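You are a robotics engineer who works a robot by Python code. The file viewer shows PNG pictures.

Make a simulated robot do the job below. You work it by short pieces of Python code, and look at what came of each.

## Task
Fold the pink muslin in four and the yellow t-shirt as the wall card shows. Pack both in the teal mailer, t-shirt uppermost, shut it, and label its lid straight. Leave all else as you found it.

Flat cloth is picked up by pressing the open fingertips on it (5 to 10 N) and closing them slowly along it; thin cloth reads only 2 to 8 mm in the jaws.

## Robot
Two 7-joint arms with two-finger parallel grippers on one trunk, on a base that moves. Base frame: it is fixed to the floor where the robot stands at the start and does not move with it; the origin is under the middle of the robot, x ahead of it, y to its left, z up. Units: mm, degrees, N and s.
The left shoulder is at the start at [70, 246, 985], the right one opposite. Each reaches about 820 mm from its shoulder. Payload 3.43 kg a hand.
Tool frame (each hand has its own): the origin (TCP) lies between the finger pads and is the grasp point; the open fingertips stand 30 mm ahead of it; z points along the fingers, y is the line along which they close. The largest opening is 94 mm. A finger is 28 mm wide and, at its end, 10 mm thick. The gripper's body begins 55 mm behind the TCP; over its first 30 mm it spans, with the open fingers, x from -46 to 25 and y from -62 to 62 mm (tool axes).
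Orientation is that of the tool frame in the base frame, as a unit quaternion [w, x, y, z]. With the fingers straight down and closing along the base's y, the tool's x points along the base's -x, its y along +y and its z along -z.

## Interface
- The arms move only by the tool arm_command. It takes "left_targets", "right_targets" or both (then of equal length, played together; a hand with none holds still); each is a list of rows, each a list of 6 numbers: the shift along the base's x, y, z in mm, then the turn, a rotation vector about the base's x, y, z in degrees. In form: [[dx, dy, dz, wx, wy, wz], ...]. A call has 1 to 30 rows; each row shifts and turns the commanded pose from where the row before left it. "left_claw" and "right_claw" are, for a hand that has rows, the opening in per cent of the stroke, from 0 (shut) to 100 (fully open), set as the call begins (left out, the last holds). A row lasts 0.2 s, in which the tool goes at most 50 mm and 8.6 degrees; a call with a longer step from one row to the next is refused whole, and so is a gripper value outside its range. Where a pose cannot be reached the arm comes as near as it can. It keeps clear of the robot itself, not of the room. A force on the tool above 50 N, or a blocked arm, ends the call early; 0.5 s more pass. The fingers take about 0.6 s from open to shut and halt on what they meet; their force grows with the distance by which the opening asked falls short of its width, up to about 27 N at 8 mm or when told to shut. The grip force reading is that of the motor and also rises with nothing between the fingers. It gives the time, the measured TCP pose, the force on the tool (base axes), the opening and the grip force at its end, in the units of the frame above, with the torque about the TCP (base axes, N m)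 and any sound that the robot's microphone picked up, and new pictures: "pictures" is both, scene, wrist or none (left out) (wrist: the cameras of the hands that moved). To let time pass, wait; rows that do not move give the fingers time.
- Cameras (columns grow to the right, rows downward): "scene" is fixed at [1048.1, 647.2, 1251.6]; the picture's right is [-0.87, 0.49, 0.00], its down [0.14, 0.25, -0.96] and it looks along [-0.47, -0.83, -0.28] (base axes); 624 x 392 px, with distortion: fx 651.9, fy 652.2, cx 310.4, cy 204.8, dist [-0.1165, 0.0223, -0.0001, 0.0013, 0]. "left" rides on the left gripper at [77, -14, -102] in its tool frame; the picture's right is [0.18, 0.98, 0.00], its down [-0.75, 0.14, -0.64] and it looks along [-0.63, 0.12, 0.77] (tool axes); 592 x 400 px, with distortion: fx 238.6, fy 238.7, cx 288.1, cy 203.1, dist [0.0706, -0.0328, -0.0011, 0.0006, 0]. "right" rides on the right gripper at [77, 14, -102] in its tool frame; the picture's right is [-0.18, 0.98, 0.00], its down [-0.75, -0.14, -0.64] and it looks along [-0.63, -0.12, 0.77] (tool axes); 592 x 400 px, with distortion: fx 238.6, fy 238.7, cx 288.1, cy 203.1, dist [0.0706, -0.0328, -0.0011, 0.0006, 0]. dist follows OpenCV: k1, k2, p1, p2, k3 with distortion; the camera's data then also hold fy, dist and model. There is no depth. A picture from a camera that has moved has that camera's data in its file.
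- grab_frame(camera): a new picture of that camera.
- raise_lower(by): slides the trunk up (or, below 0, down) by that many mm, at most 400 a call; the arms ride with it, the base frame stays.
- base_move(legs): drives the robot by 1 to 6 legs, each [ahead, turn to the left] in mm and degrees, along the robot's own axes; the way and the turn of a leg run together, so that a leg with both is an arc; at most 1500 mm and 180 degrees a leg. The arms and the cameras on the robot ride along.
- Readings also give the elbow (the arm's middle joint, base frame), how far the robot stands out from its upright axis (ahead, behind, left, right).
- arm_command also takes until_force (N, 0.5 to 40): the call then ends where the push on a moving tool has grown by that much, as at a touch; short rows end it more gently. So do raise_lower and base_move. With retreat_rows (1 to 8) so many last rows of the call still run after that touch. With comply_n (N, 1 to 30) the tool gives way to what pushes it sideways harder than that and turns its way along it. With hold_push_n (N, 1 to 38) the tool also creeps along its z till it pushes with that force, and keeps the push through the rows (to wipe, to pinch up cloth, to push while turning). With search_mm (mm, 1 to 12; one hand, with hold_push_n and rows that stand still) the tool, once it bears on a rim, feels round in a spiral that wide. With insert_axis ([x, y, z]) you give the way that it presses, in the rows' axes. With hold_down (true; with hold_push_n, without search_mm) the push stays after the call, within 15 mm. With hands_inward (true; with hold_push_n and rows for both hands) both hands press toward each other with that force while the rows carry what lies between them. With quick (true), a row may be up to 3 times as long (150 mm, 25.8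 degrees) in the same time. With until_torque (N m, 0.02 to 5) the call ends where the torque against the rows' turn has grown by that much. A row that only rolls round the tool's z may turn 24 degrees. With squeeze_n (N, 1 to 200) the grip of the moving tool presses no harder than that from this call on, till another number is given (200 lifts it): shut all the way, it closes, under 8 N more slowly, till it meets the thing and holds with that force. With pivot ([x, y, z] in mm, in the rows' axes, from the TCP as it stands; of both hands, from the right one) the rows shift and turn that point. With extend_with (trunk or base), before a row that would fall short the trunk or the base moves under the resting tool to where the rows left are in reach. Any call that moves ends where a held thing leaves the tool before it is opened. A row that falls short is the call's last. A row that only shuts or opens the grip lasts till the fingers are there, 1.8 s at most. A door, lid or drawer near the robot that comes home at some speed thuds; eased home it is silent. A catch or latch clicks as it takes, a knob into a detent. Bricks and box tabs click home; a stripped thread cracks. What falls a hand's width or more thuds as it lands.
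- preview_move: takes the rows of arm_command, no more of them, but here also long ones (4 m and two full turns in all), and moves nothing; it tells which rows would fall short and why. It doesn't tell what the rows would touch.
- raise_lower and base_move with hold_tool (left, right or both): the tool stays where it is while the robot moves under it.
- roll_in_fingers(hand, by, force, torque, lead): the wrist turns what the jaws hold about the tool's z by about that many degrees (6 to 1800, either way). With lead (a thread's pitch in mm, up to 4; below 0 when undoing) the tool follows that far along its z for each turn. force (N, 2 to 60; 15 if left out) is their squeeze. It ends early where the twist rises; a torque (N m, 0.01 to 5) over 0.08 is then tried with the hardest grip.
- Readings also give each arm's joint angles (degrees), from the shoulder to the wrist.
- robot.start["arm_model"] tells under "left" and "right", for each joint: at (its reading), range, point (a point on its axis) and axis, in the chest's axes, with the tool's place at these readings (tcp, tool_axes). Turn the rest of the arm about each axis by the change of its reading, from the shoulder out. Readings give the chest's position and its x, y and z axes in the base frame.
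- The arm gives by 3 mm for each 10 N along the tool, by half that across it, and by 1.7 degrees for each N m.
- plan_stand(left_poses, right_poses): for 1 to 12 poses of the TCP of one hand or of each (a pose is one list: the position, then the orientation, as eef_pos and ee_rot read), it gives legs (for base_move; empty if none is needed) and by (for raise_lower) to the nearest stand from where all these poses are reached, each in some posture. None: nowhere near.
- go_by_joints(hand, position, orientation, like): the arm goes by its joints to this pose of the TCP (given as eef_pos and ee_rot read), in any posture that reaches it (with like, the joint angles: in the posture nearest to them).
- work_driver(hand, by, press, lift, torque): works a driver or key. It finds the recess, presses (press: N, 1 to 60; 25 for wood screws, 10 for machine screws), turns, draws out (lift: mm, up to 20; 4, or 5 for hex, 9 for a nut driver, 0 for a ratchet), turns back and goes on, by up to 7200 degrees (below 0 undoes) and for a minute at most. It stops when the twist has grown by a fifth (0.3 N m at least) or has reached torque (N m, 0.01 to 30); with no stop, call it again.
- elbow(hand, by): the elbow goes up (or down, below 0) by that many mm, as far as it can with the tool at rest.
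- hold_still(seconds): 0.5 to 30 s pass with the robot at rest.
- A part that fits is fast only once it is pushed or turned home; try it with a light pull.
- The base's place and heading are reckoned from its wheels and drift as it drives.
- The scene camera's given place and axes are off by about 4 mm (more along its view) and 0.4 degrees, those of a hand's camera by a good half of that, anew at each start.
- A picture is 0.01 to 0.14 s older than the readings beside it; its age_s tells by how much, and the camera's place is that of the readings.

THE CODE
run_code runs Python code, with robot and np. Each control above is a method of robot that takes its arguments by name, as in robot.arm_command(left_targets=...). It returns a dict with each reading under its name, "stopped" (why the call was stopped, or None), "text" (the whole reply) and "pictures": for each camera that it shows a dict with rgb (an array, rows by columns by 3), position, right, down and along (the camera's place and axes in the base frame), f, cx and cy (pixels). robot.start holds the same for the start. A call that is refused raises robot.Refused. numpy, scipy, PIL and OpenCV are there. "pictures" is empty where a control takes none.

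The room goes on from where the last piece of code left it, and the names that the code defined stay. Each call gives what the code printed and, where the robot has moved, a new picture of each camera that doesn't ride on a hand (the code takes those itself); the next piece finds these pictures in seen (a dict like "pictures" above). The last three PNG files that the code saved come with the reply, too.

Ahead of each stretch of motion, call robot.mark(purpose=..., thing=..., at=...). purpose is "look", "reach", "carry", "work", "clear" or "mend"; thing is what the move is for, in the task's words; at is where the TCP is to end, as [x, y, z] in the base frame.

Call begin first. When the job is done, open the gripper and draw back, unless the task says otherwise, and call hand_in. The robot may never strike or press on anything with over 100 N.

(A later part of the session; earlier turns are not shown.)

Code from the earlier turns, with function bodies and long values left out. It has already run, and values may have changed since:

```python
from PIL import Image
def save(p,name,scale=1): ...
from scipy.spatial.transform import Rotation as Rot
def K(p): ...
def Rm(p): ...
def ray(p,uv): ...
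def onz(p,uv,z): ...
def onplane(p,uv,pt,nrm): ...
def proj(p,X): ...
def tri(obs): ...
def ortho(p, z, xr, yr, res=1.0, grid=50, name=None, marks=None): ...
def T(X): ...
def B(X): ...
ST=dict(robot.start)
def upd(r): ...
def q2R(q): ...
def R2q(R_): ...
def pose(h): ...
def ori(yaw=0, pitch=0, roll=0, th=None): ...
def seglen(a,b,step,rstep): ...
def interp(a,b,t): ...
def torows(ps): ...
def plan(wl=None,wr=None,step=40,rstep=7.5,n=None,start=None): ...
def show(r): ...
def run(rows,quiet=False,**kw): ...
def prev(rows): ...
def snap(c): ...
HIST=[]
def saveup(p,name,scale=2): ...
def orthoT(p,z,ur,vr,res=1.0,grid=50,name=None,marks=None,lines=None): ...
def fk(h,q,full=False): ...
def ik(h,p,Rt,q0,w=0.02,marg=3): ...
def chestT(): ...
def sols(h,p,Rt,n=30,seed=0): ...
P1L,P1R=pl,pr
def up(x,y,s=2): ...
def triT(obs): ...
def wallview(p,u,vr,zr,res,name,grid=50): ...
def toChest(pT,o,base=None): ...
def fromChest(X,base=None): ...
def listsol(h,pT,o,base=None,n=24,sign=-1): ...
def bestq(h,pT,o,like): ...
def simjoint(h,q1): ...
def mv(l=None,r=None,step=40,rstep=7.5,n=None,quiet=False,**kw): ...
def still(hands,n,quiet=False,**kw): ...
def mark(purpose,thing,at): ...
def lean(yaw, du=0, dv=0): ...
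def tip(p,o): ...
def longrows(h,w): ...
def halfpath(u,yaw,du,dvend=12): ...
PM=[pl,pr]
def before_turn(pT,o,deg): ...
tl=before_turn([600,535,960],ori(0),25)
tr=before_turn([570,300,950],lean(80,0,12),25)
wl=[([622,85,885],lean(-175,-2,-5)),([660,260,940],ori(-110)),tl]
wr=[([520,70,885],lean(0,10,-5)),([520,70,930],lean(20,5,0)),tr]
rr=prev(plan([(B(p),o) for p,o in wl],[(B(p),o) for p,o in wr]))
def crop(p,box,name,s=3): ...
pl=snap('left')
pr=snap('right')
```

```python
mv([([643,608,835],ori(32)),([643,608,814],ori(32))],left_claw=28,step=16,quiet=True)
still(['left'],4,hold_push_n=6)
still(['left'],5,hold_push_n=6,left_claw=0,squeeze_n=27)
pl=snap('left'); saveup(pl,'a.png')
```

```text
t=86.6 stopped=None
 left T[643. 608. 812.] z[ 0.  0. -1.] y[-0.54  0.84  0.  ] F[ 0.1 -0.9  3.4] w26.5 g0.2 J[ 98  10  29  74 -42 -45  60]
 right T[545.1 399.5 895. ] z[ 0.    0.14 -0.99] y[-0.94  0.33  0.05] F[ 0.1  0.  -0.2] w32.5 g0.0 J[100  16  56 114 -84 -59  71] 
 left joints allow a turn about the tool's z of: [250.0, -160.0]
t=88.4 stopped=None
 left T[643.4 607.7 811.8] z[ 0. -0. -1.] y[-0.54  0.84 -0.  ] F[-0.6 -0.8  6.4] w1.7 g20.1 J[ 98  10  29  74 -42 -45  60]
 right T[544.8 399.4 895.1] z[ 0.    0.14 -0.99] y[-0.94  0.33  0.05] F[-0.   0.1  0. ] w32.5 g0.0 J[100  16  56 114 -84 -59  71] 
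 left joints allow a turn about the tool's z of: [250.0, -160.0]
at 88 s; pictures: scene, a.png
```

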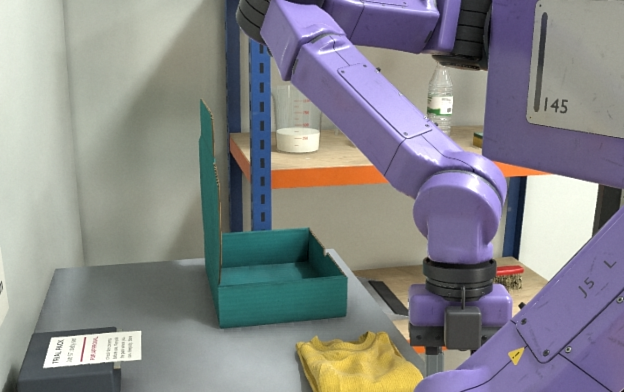

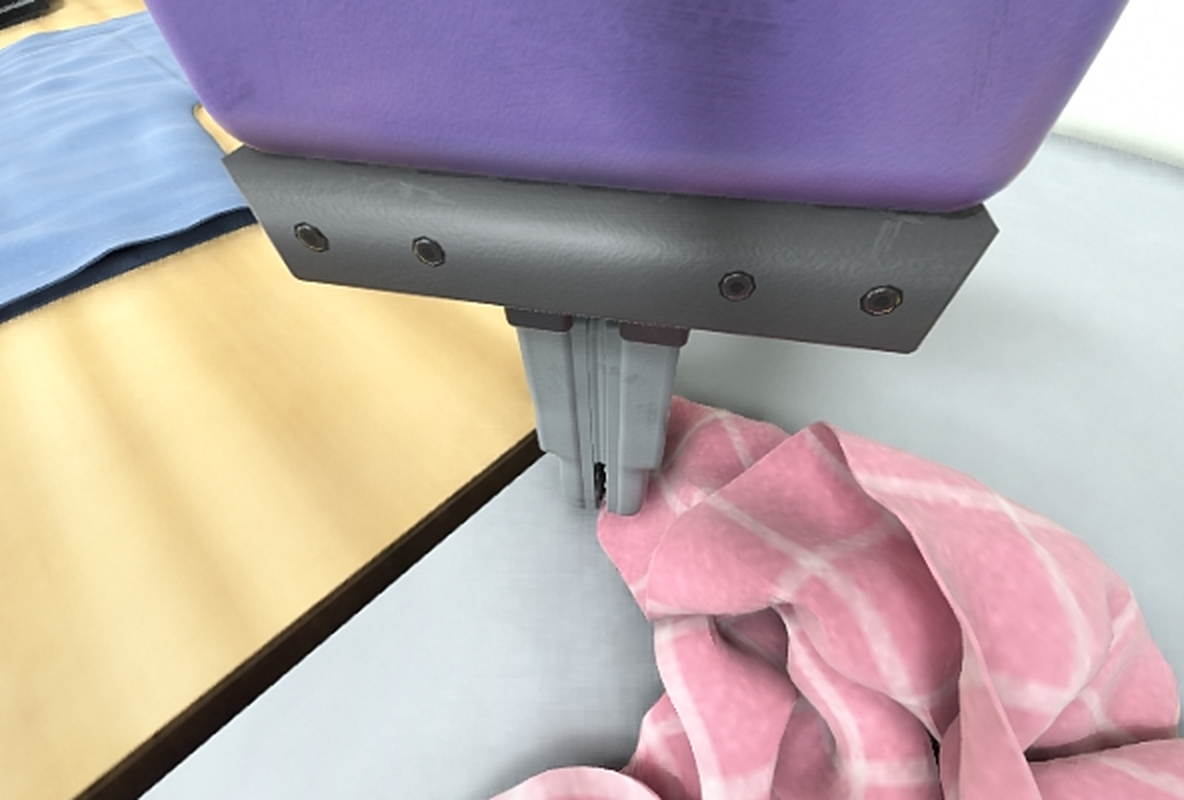

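```python
mark("reach","pink muslin, near corner",[559,554,812])
wl=[([655,620,850],ori(5)),([682,645,872],ori(-45))]
wr=[([545,450,890],lean(66,0,5)),([555,545,875],ori(60))]
rr=prev(plan([(B(p),o) for p,o in wl],[(B(p),o) for p,o in wr]))
if 'every row' in rr['text']:
    mv(wl,wr,right_claw=32)
    pl=snap('left');pr=snap('right'); saveup(pl,'a.png');saveup(pr,'b.png')
    orthoT(pr,788,(500,680),(480,660),0.22,10,'o1.png');
```

```text
every row is in reach
t=91.2 stopped=None
 left T[681.1 644.7 870. ] z[ 0.    0.01 -1.  ] y[0.71 0.7  0.01] F[-1.2 -0.6  0.8] w1.7 g20.0 J[ 95  19  47  67 -49 -65 -15]
 right T[555.  545.5 874.9] z[-0. -0. -1.] y[-0.86  0.51  0.  ] F[-0.3 -0.2  0.1] w29.4 g0.1 J[ 88 -13  61  68 -59 -74  65] 
 left joints allow a turn about the tool's z of: [160.0, -230.0] | right joints allow a turn about the tool's z of: [110.0, -240.0]
at 91 s; pictures: scene, a.png, b.png, o1.png
```

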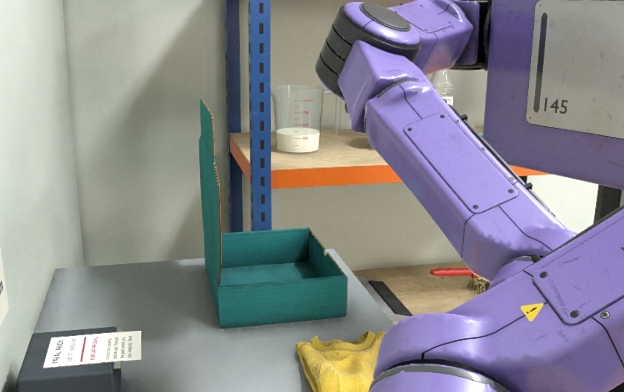

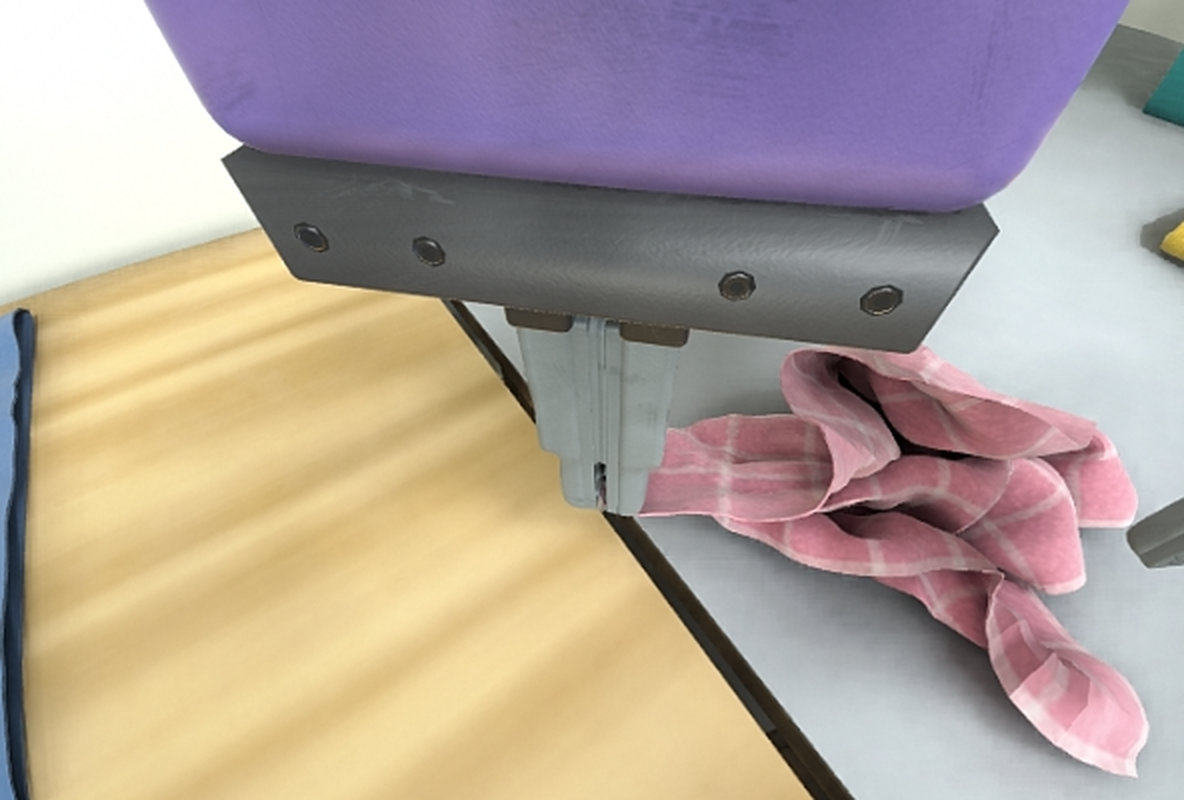

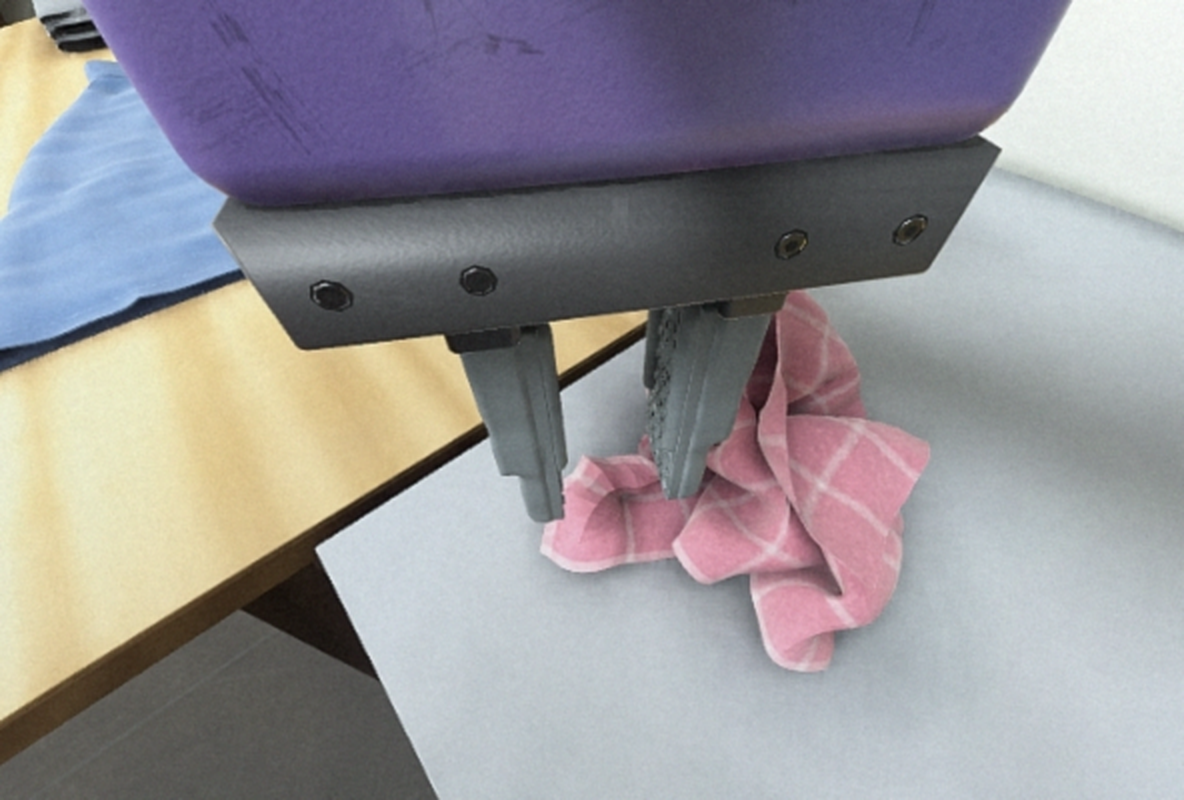

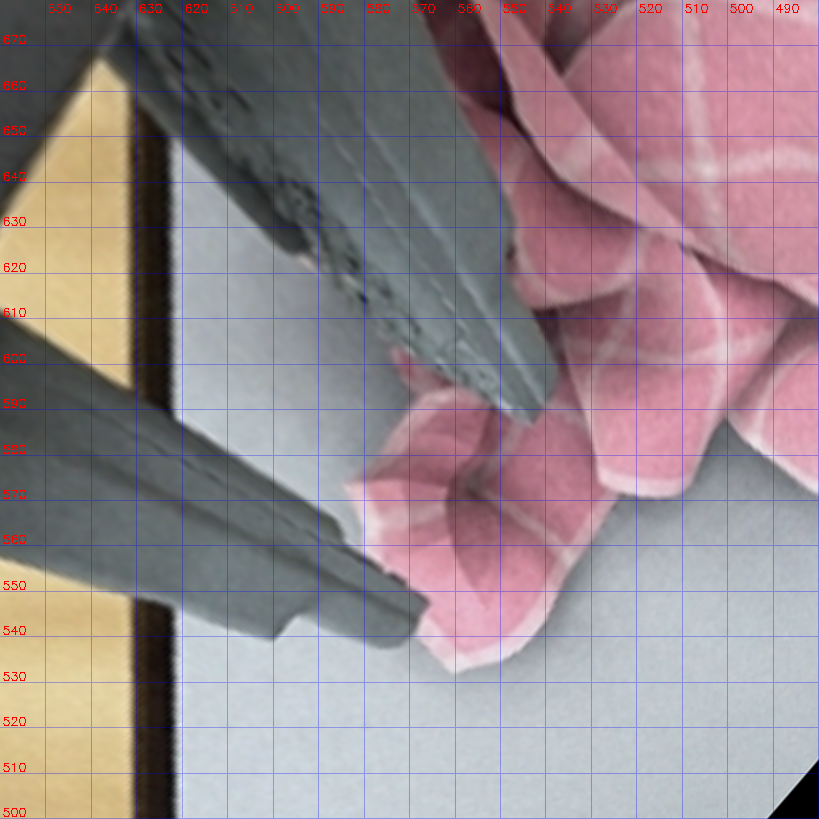

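```python
print(triT([(pl,up(1137,777)),(pr,up(540,552))]))
mv(None,[([549,557,840],ori(74)),([549,557,814],ori(74))],step=20,right_claw=30,quiet=True)
still(['right'],4,hold_push_n=6)
still(['right'],5,hold_push_n=6,right_claw=0,squeeze_n=27)
pl=snap('left');pr=snap('right'); saveup(pl,'a.png');saveup(pr,'b.png')
```

```text
(array([532.5, 559.2, 789.7]), [0.9, 0.9])
t=94.3 stopped=None
 left T[681.4 644.8 870.7] z[ 0.  0. -1.] y[0.71 0.7  0.  ] F[ 0.1 -0.6  1.5] w1.7 g19.8 J[ 95  19  47  66 -48 -65 -15]
 right T[549.7 557.  811.3] z[ 0.01  0.   -1.  ] y[-0.96  0.27 -0.01] F[-0.2 -0.9  5.3] w26.5 g0.0 J[ 77 -18  59  54 -65 -72  46] 
 right joints allow a turn about the tool's z of: [130.0, -220.0]
t=96.1 stopped=None
 left T[681.6 644.9 870.6] z[ 0.  0. -1.] y[0.71 0.7  0.  ] F[-0.4 -0.6  0.9] w1.7 g20.4 J[ 95  19  47  66 -48 -65 -15]
 right T[549.7 556.9 811.5] z[ 0.01  0.01 -1.  ] y[-0.96  0.28 -0.  ] F[-0.1  0.2  6.1] w1.7 g18.1 J[ 77 -18  59  55 -65 -72  46] 
 right joints allow a turn about the tool's z of: [130.0, -220.0]
at 96 s; pictures: scene, a.png, b.png
```

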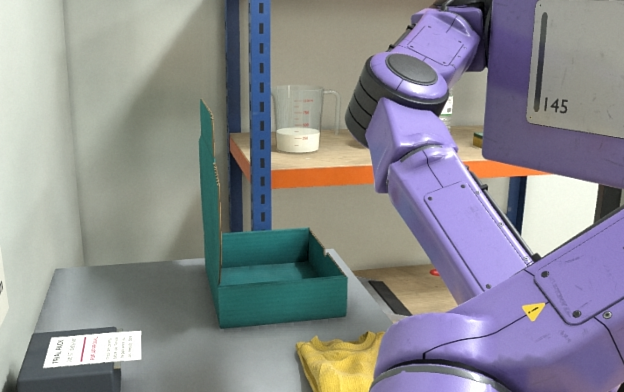

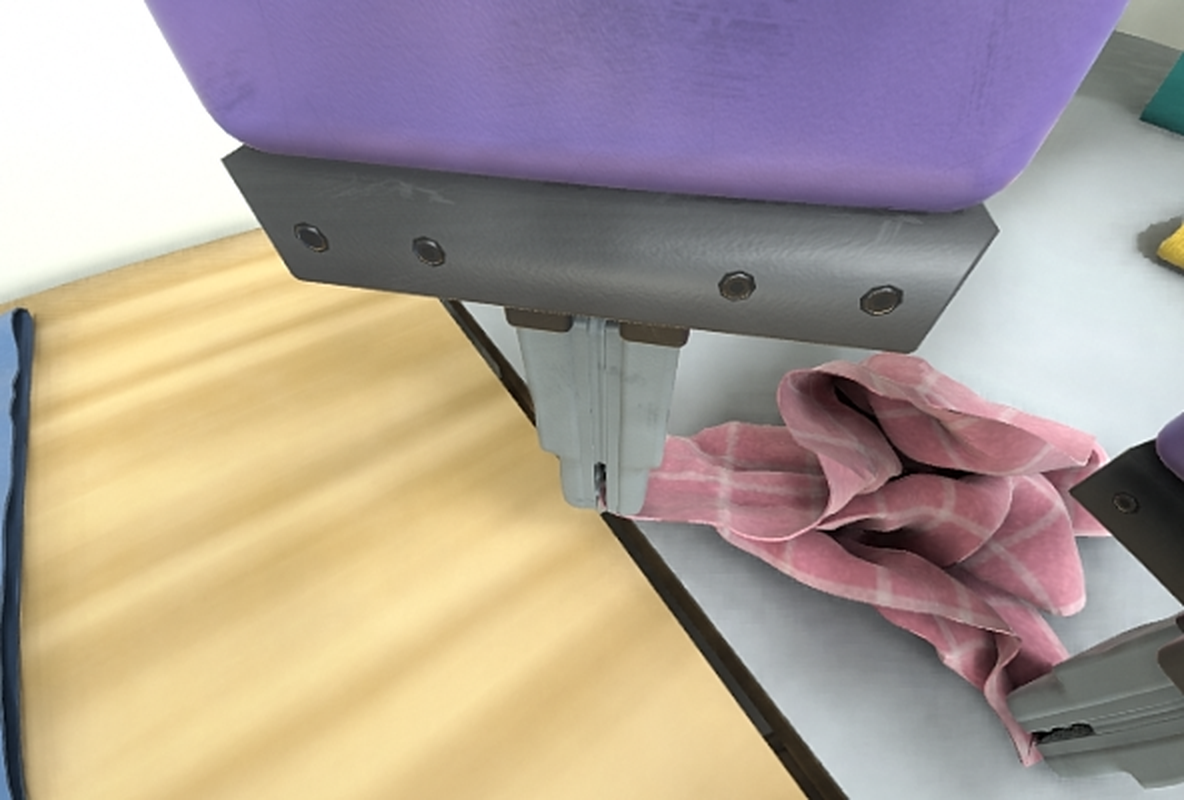

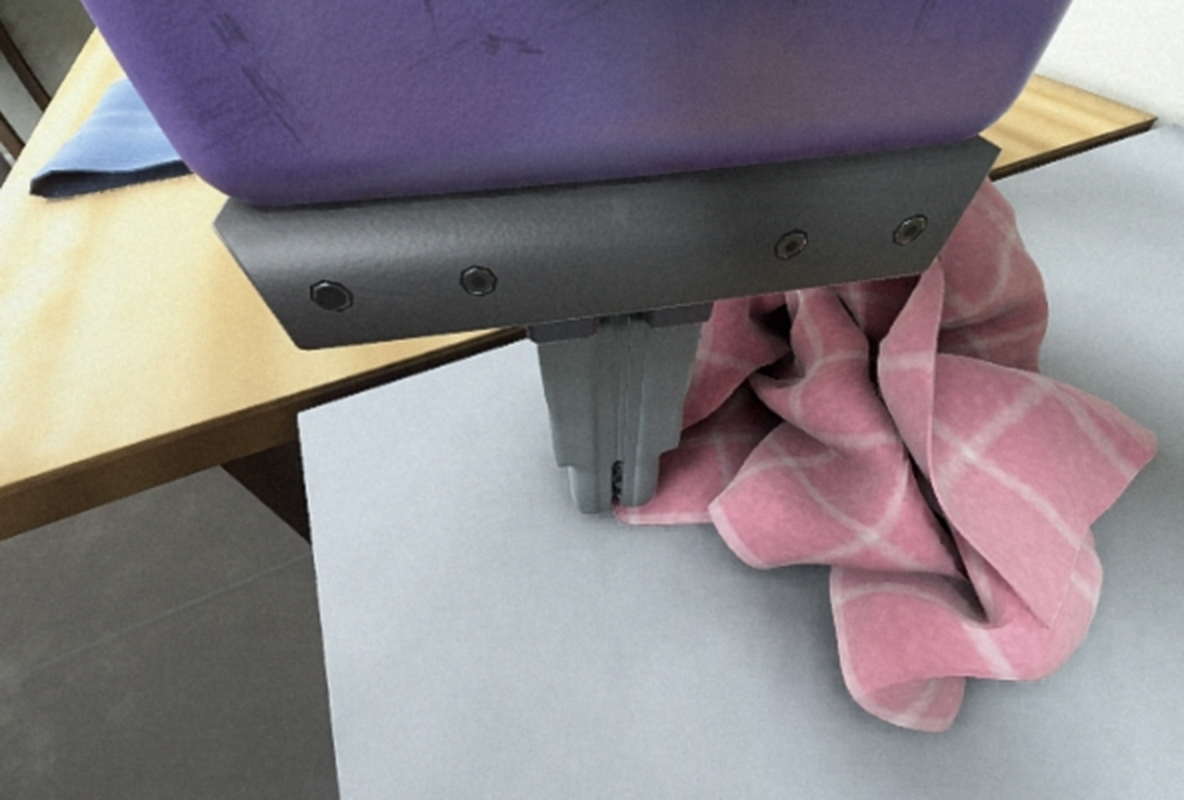

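```python
wl=[([670,630,930],ori(-55)),([625,595,1060],ori(-70)),([610,580,1160],ori(-75))]
wr=[([552,520,890],ori(74)),([590,410,1050],ori(75)),([610,370,1160],ori(75))]
rr=prev(plan([(B(p),o) for p,o in wl],[(B(p),o) for p,o in wr],step=35))
if 'every row' in rr['text']:
    mark("work","pink muslin, lift and spread",[610,580,1160])
    mv(wl,wr,step=35)
    pl=snap('left');pr=snap('right'); saveup(pl,'a.png');saveup(pr,'b.png')
```

```text
every row is in reach
t=99.7 stopped=None
 left T[ 609.9  580.4 1160. ] z[ 0.  0. -1.] y[0.97 0.26 0.  ] F[ 0.1 -0.5  1.4] w1.7 g20.3 J[132  33  56  98 -28 -95 -20]
 right T[ 609.2  369.9 1157.7] z[-0.   -0.01 -1.  ] y[-0.97  0.26  0.  ] F[-0.2  0.2 -0.5] w1.7 g17.9 J[125  29  73 110 -30 -99  55] 
 left joints allow a turn about the tool's z of: [200.0, -250.0] | right joints allow a turn about the tool's z of: [170.0, -280.0]
at 100 s; pictures: scene, a.png, b.png
```

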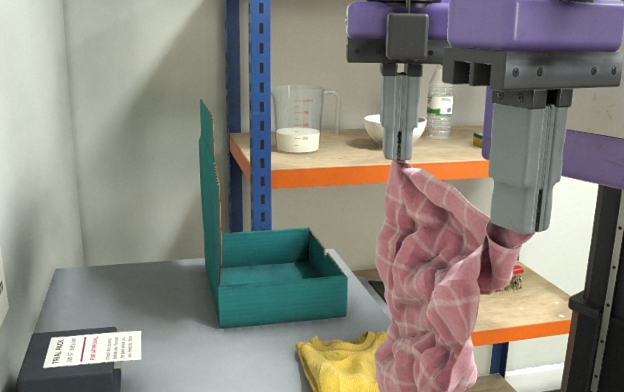

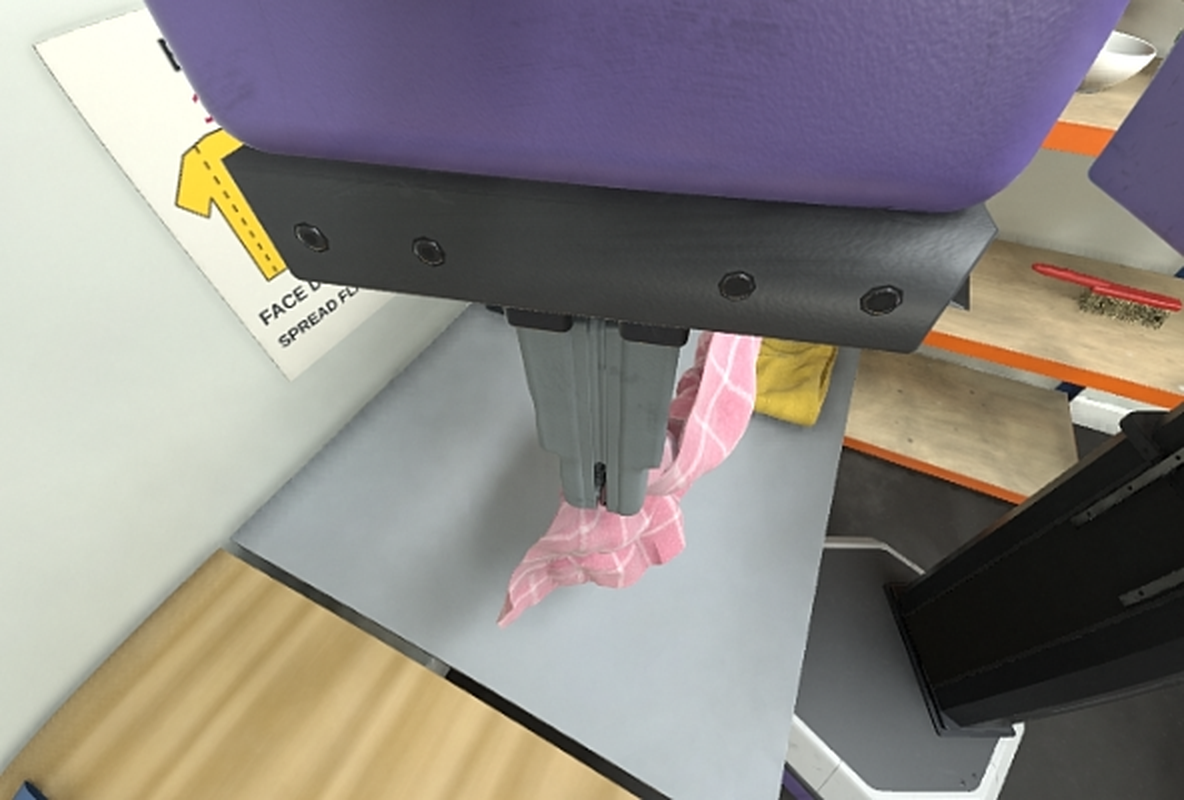

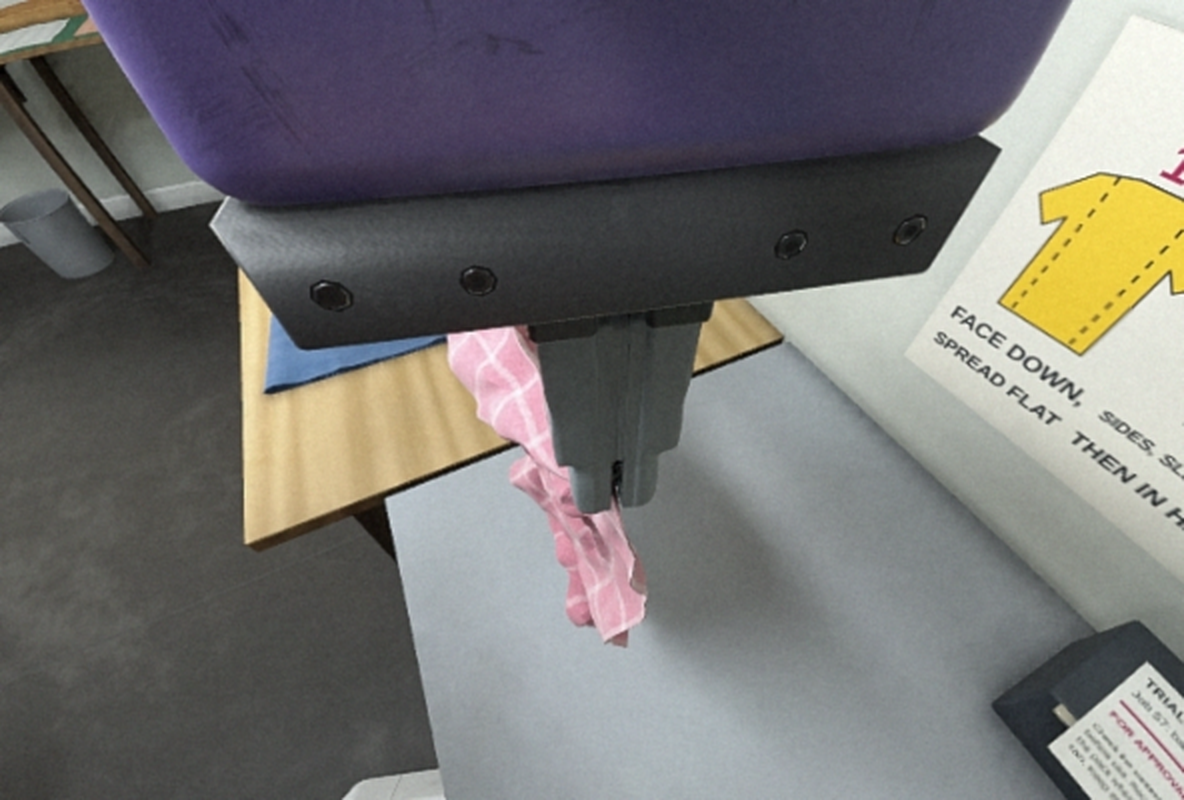

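```python
def scrop(box,name,s=3,p=None):
    p=p or snap('scene')
    im=Image.fromarray(np.asarray(p['rgb']).astype(np.uint8)).resize((int((box[2]-box[0])*s),int((box[3]-box[1])*s)),Image.BICUBIC,box=box)
    if name: im.save(name)
    return p,im
ps,_=scrop((350,130,570,392),'a.png',3.6)
wallview(ps,610,(300,650),(780,1160),0.45,'o1.png')
crop(pl,(470,320,800,650),'b.png',2.8);
```

```text
at 101 s; pictures: a.png, o1.png, b.png
```

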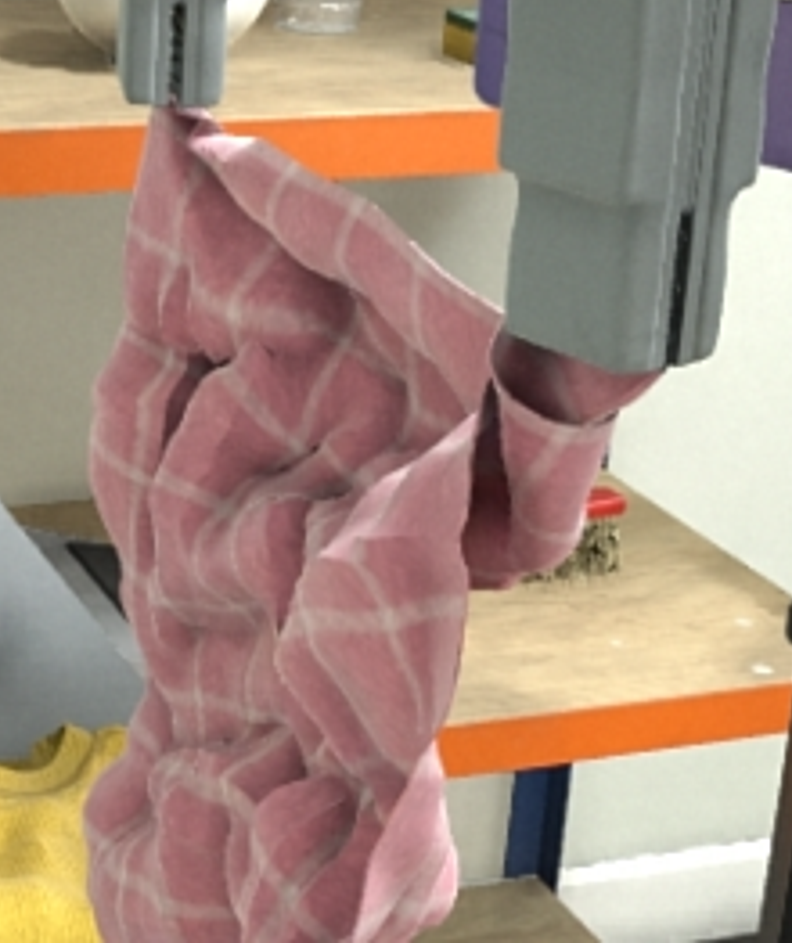

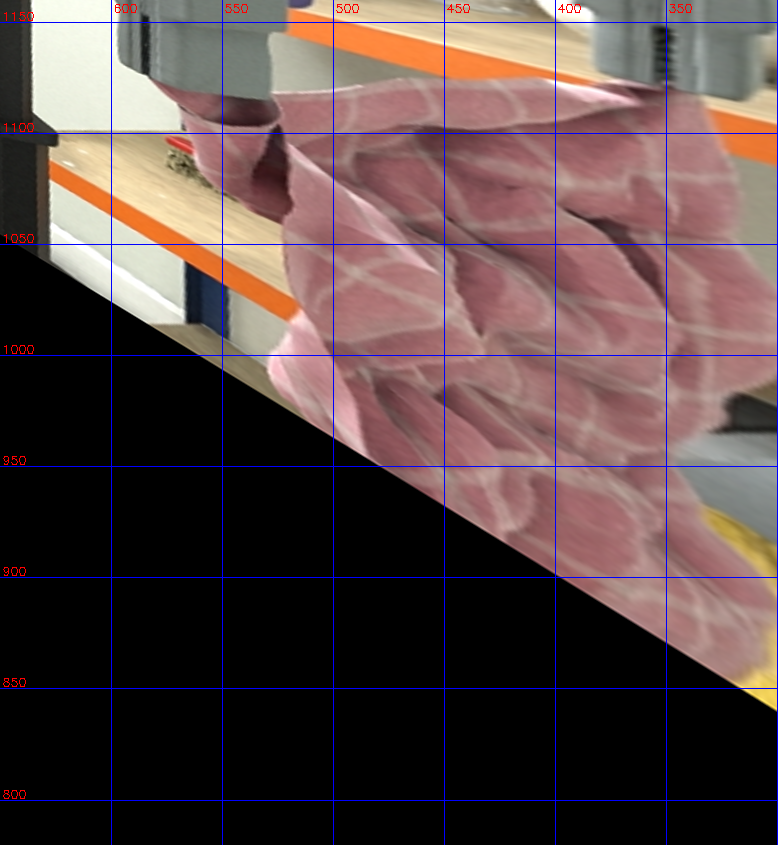

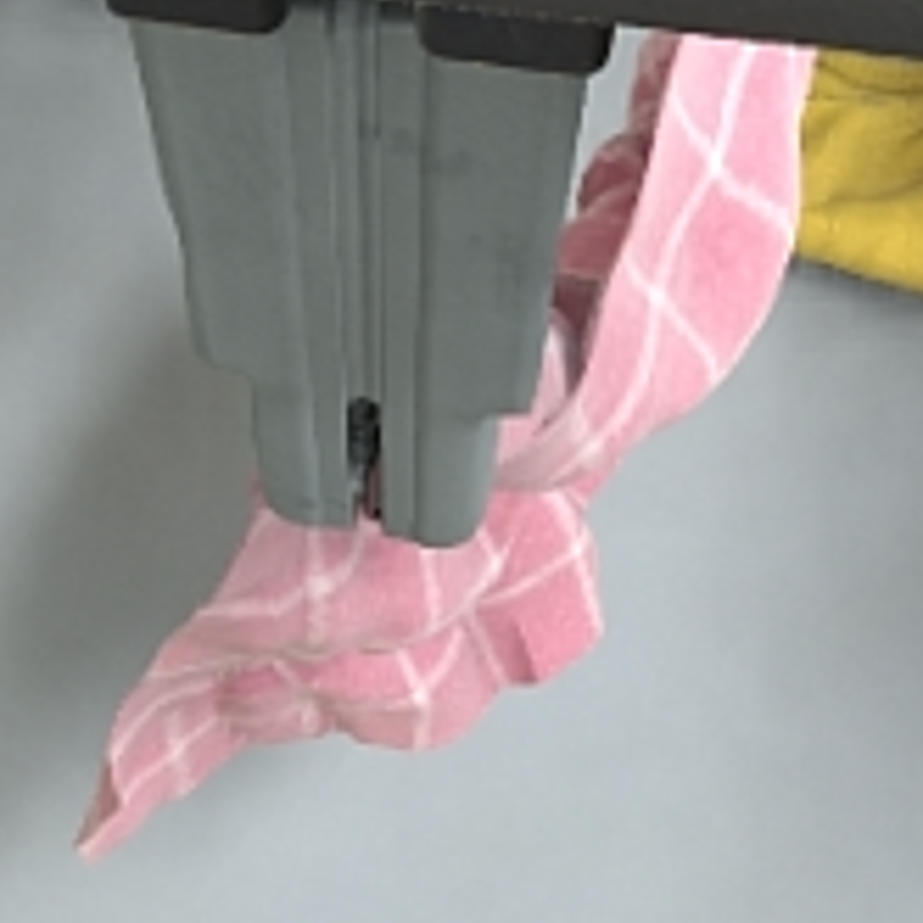

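```python
def snapavg(c,n=6):
    ps=[robot.grab_frame(camera=c)['pictures'][c] for _ in range(n)]
    p=dict(ps[-1]); p['rgb']=np.mean([np.asarray(q['rgb']).astype(float) for q in ps],0).round().astype(np.uint8); HIST.append((c,ST.get('t'),p)); return p
pr=snapavg('right'); crop(pr,(420,300,720,670),'a.png',2.6)
ps=snapavg('scene'); scrop((420,170,560,320),'b.png',6.5,ps);
```

```text
at 101 s; pictures: a.png, b.png
```

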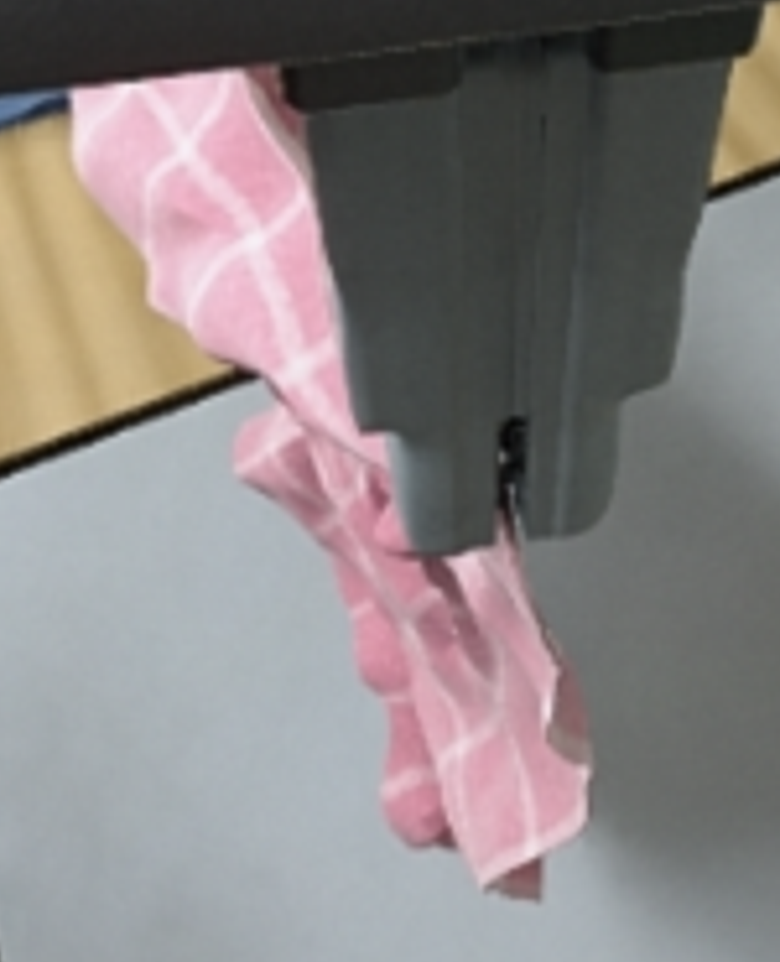

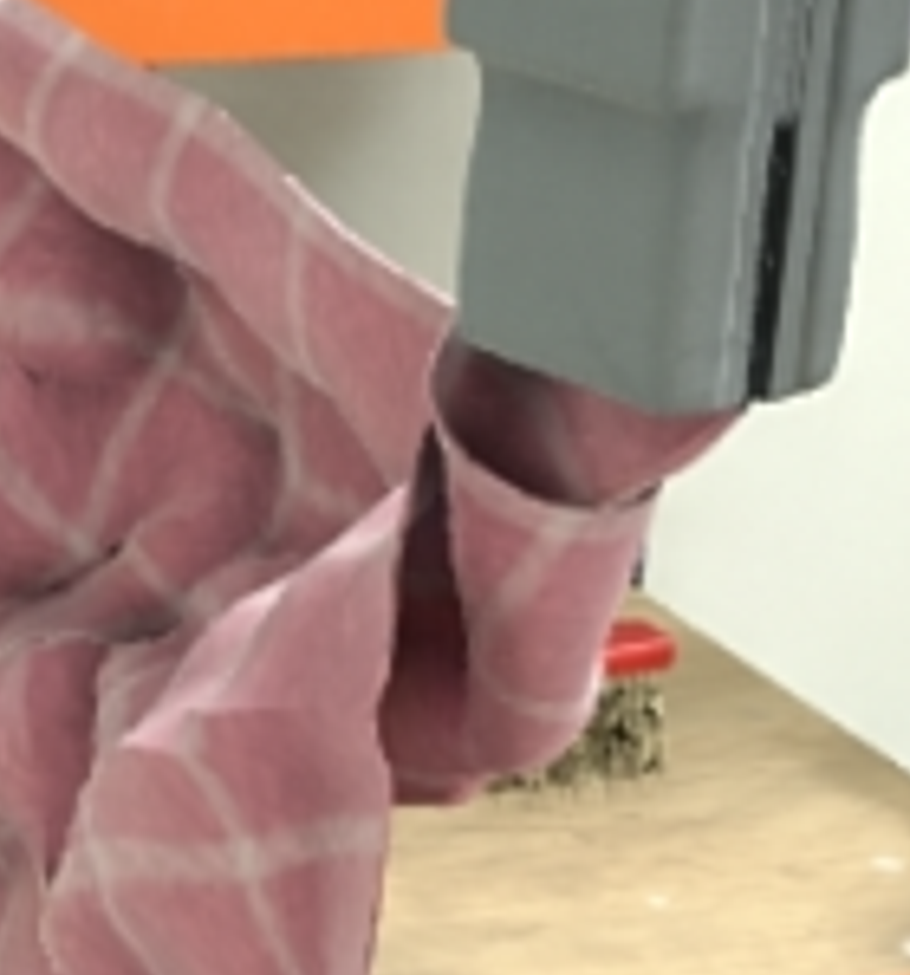

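```python
mv([([610,600,1160],ori(-80))],[([610,345,1160],ori(80))],n=4,until_force=3)
ps=snapavg('scene',3); scrop((330,120,600,392),'a.png',3.4,ps)
pl=snap('left');pr=snap('right')
Image.fromarray(np.hstack([np.asarray(crop(pl,(440,300,820,700),None,1.7)),np.asarray(crop(pr,(400,300,780,700),None,1.7))])).save('b.png')
```

```text
t=102.2 stopped=None
 left T[ 610.2  599.6 1159.4] z[-0.  0. -1.] y[ 0.99  0.17 -0.  ] F[-0.8 -1.7  0.4] w1.7 g20.7 J[131  35  56  96 -28 -97 -27]
 right T[ 609.7  344.7 1160.2] z[ 0.  0. -1.] y[-0.99  0.17 -0.  ] F[-0.5  0.9 -0.1] w1.7 g17.6 J[126  35  73 115 -31 -99  50] 
 left joints allow a turn about the tool's z of: [190.0, -250.0] | right joints allow a turn about the tool's z of: [170.0, -270.0]
at 103 s; pictures: scene, a.png, b.png
```

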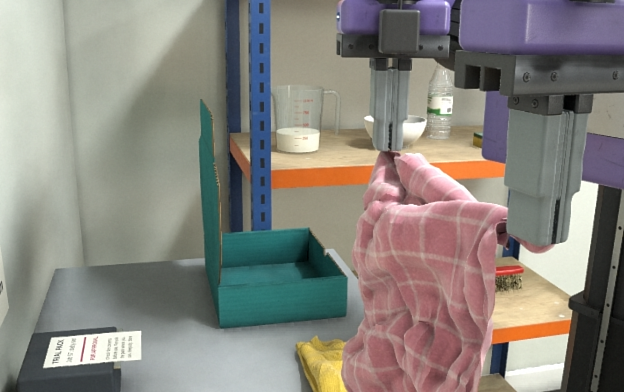

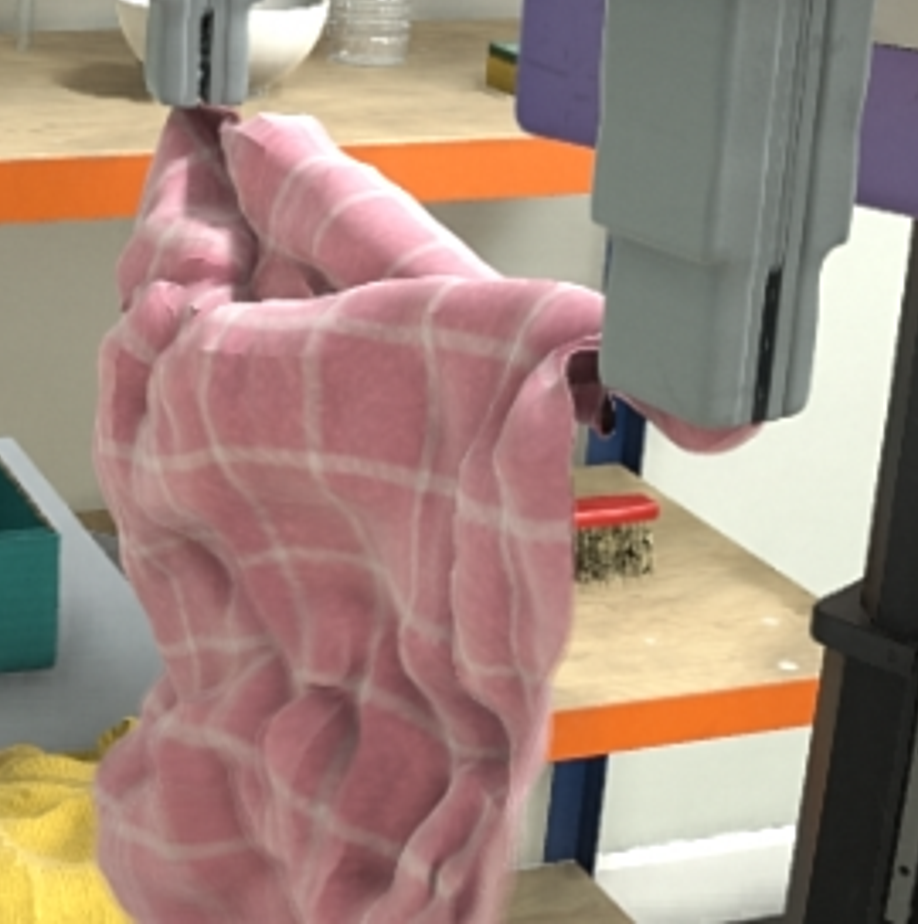

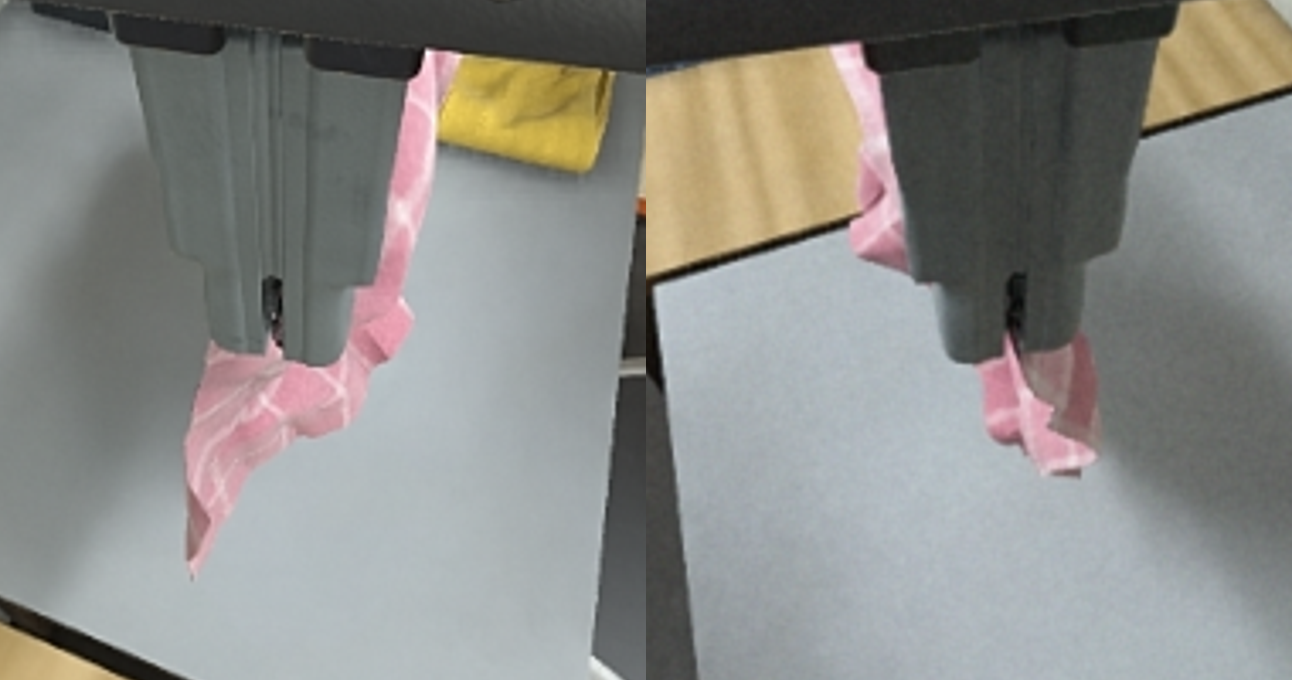

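```python
def circ(yawL_end,cu=622,cv=440,sep_end=205,z=1160,N=8):
    wl=[];wr=[]
    for k in range(1,N+1):
        t=k/N; az=np.radians(270-90*t); c=np.array([610+(cu-610)*t,472+(cv-472)*t])
        sep=200 if t<1 else sep_end
        d=np.array([np.cos(az),np.sin(az)])*sep/2
        wl.append(([*(c-d),z],ori(-80+(yawL_end+80)*t))); wr.append(([*(c+d),z],ori(80-80*t)))
    return wl,wr
for ye in (150,135,120):
    wl,wr=circ(ye)
    print(ye); prev(dict(left_targets=longrows('left',wl),right_targets=longrows('right',wr)))
```

```text
150
left hand would fall short: row 8 (row 8: the arm would meet the robot's body; short by 9.0 mm and 11.0 degrees; another posture of the arm reaches the last pose; with extend_with the robot looks for a place from which the rows are in reach)
right hand would fall short: row 8 (row 8: the arm would meet the other arm; short by 12.0 mm and 7.0 degrees; another posture of the arm reaches the last pose; with extend_with the robot looks for a place from which the rows are in reach)
135
left hand would fall short: row 8 (row 8: the arm would meet the other arm; short by 6.0 mm and 6.0 degrees; another posture of the arm reaches the last pose; with extend_with the robot looks for a place from which the rows are in reach)
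120
every row is in reach
at 104 s; pictures: scene
```

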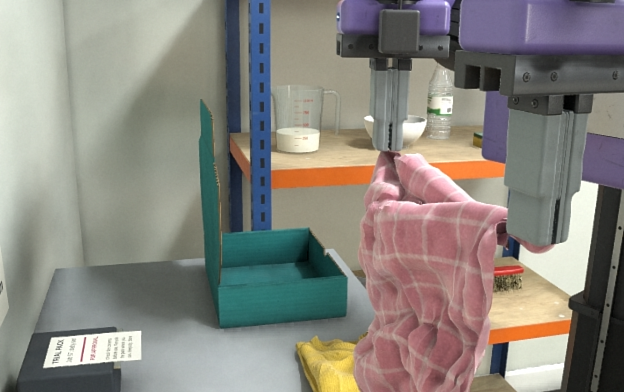

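```python
wl,wr=circ(120)
rows=plan([(B(p),o) for p,o in wl],[(B(p),o) for p,o in wr],step=40,rstep=8.45); print(len(rows['left_targets']))
rr=prev(rows)
if 'every row' in rr['text']:
    mark("mend","pink muslin, unwind the twisted corner",wl[-1][0])
    run(rows)
    ps=snapavg('scene',3); scrop((230,100,580,392),'a.png',3,ps)
    pl=snap('left');pr=snap('right'); saveup(pl,'b.png');saveup(pr,'c.png')
```

```text
24
every row is in reach
t=110.7 stopped=None
 left T[ 724.7  439.9 1161.1] z[-0. -0. -1.] y[-0.86 -0.5   0.  ] F[-1.2  0.6  1. ] w1.7 g20.0 J[128  -5  50  63  -8 -93 170]
 right T[ 519.6  439.5 1159.8] z[-0.  0. -1.] y[0. 1. 0.] F[-0.2  0.   0. ] w1.7 g17.7 J[144   6  63 105 -15 -78 122] 
 left joints allow a turn about the tool's z of: [360.0, 0.0] | right joints allow a turn about the tool's z of: [80.0, -80.0]
at 111 s; pictures: scene, a.png, b.png, c.png
```

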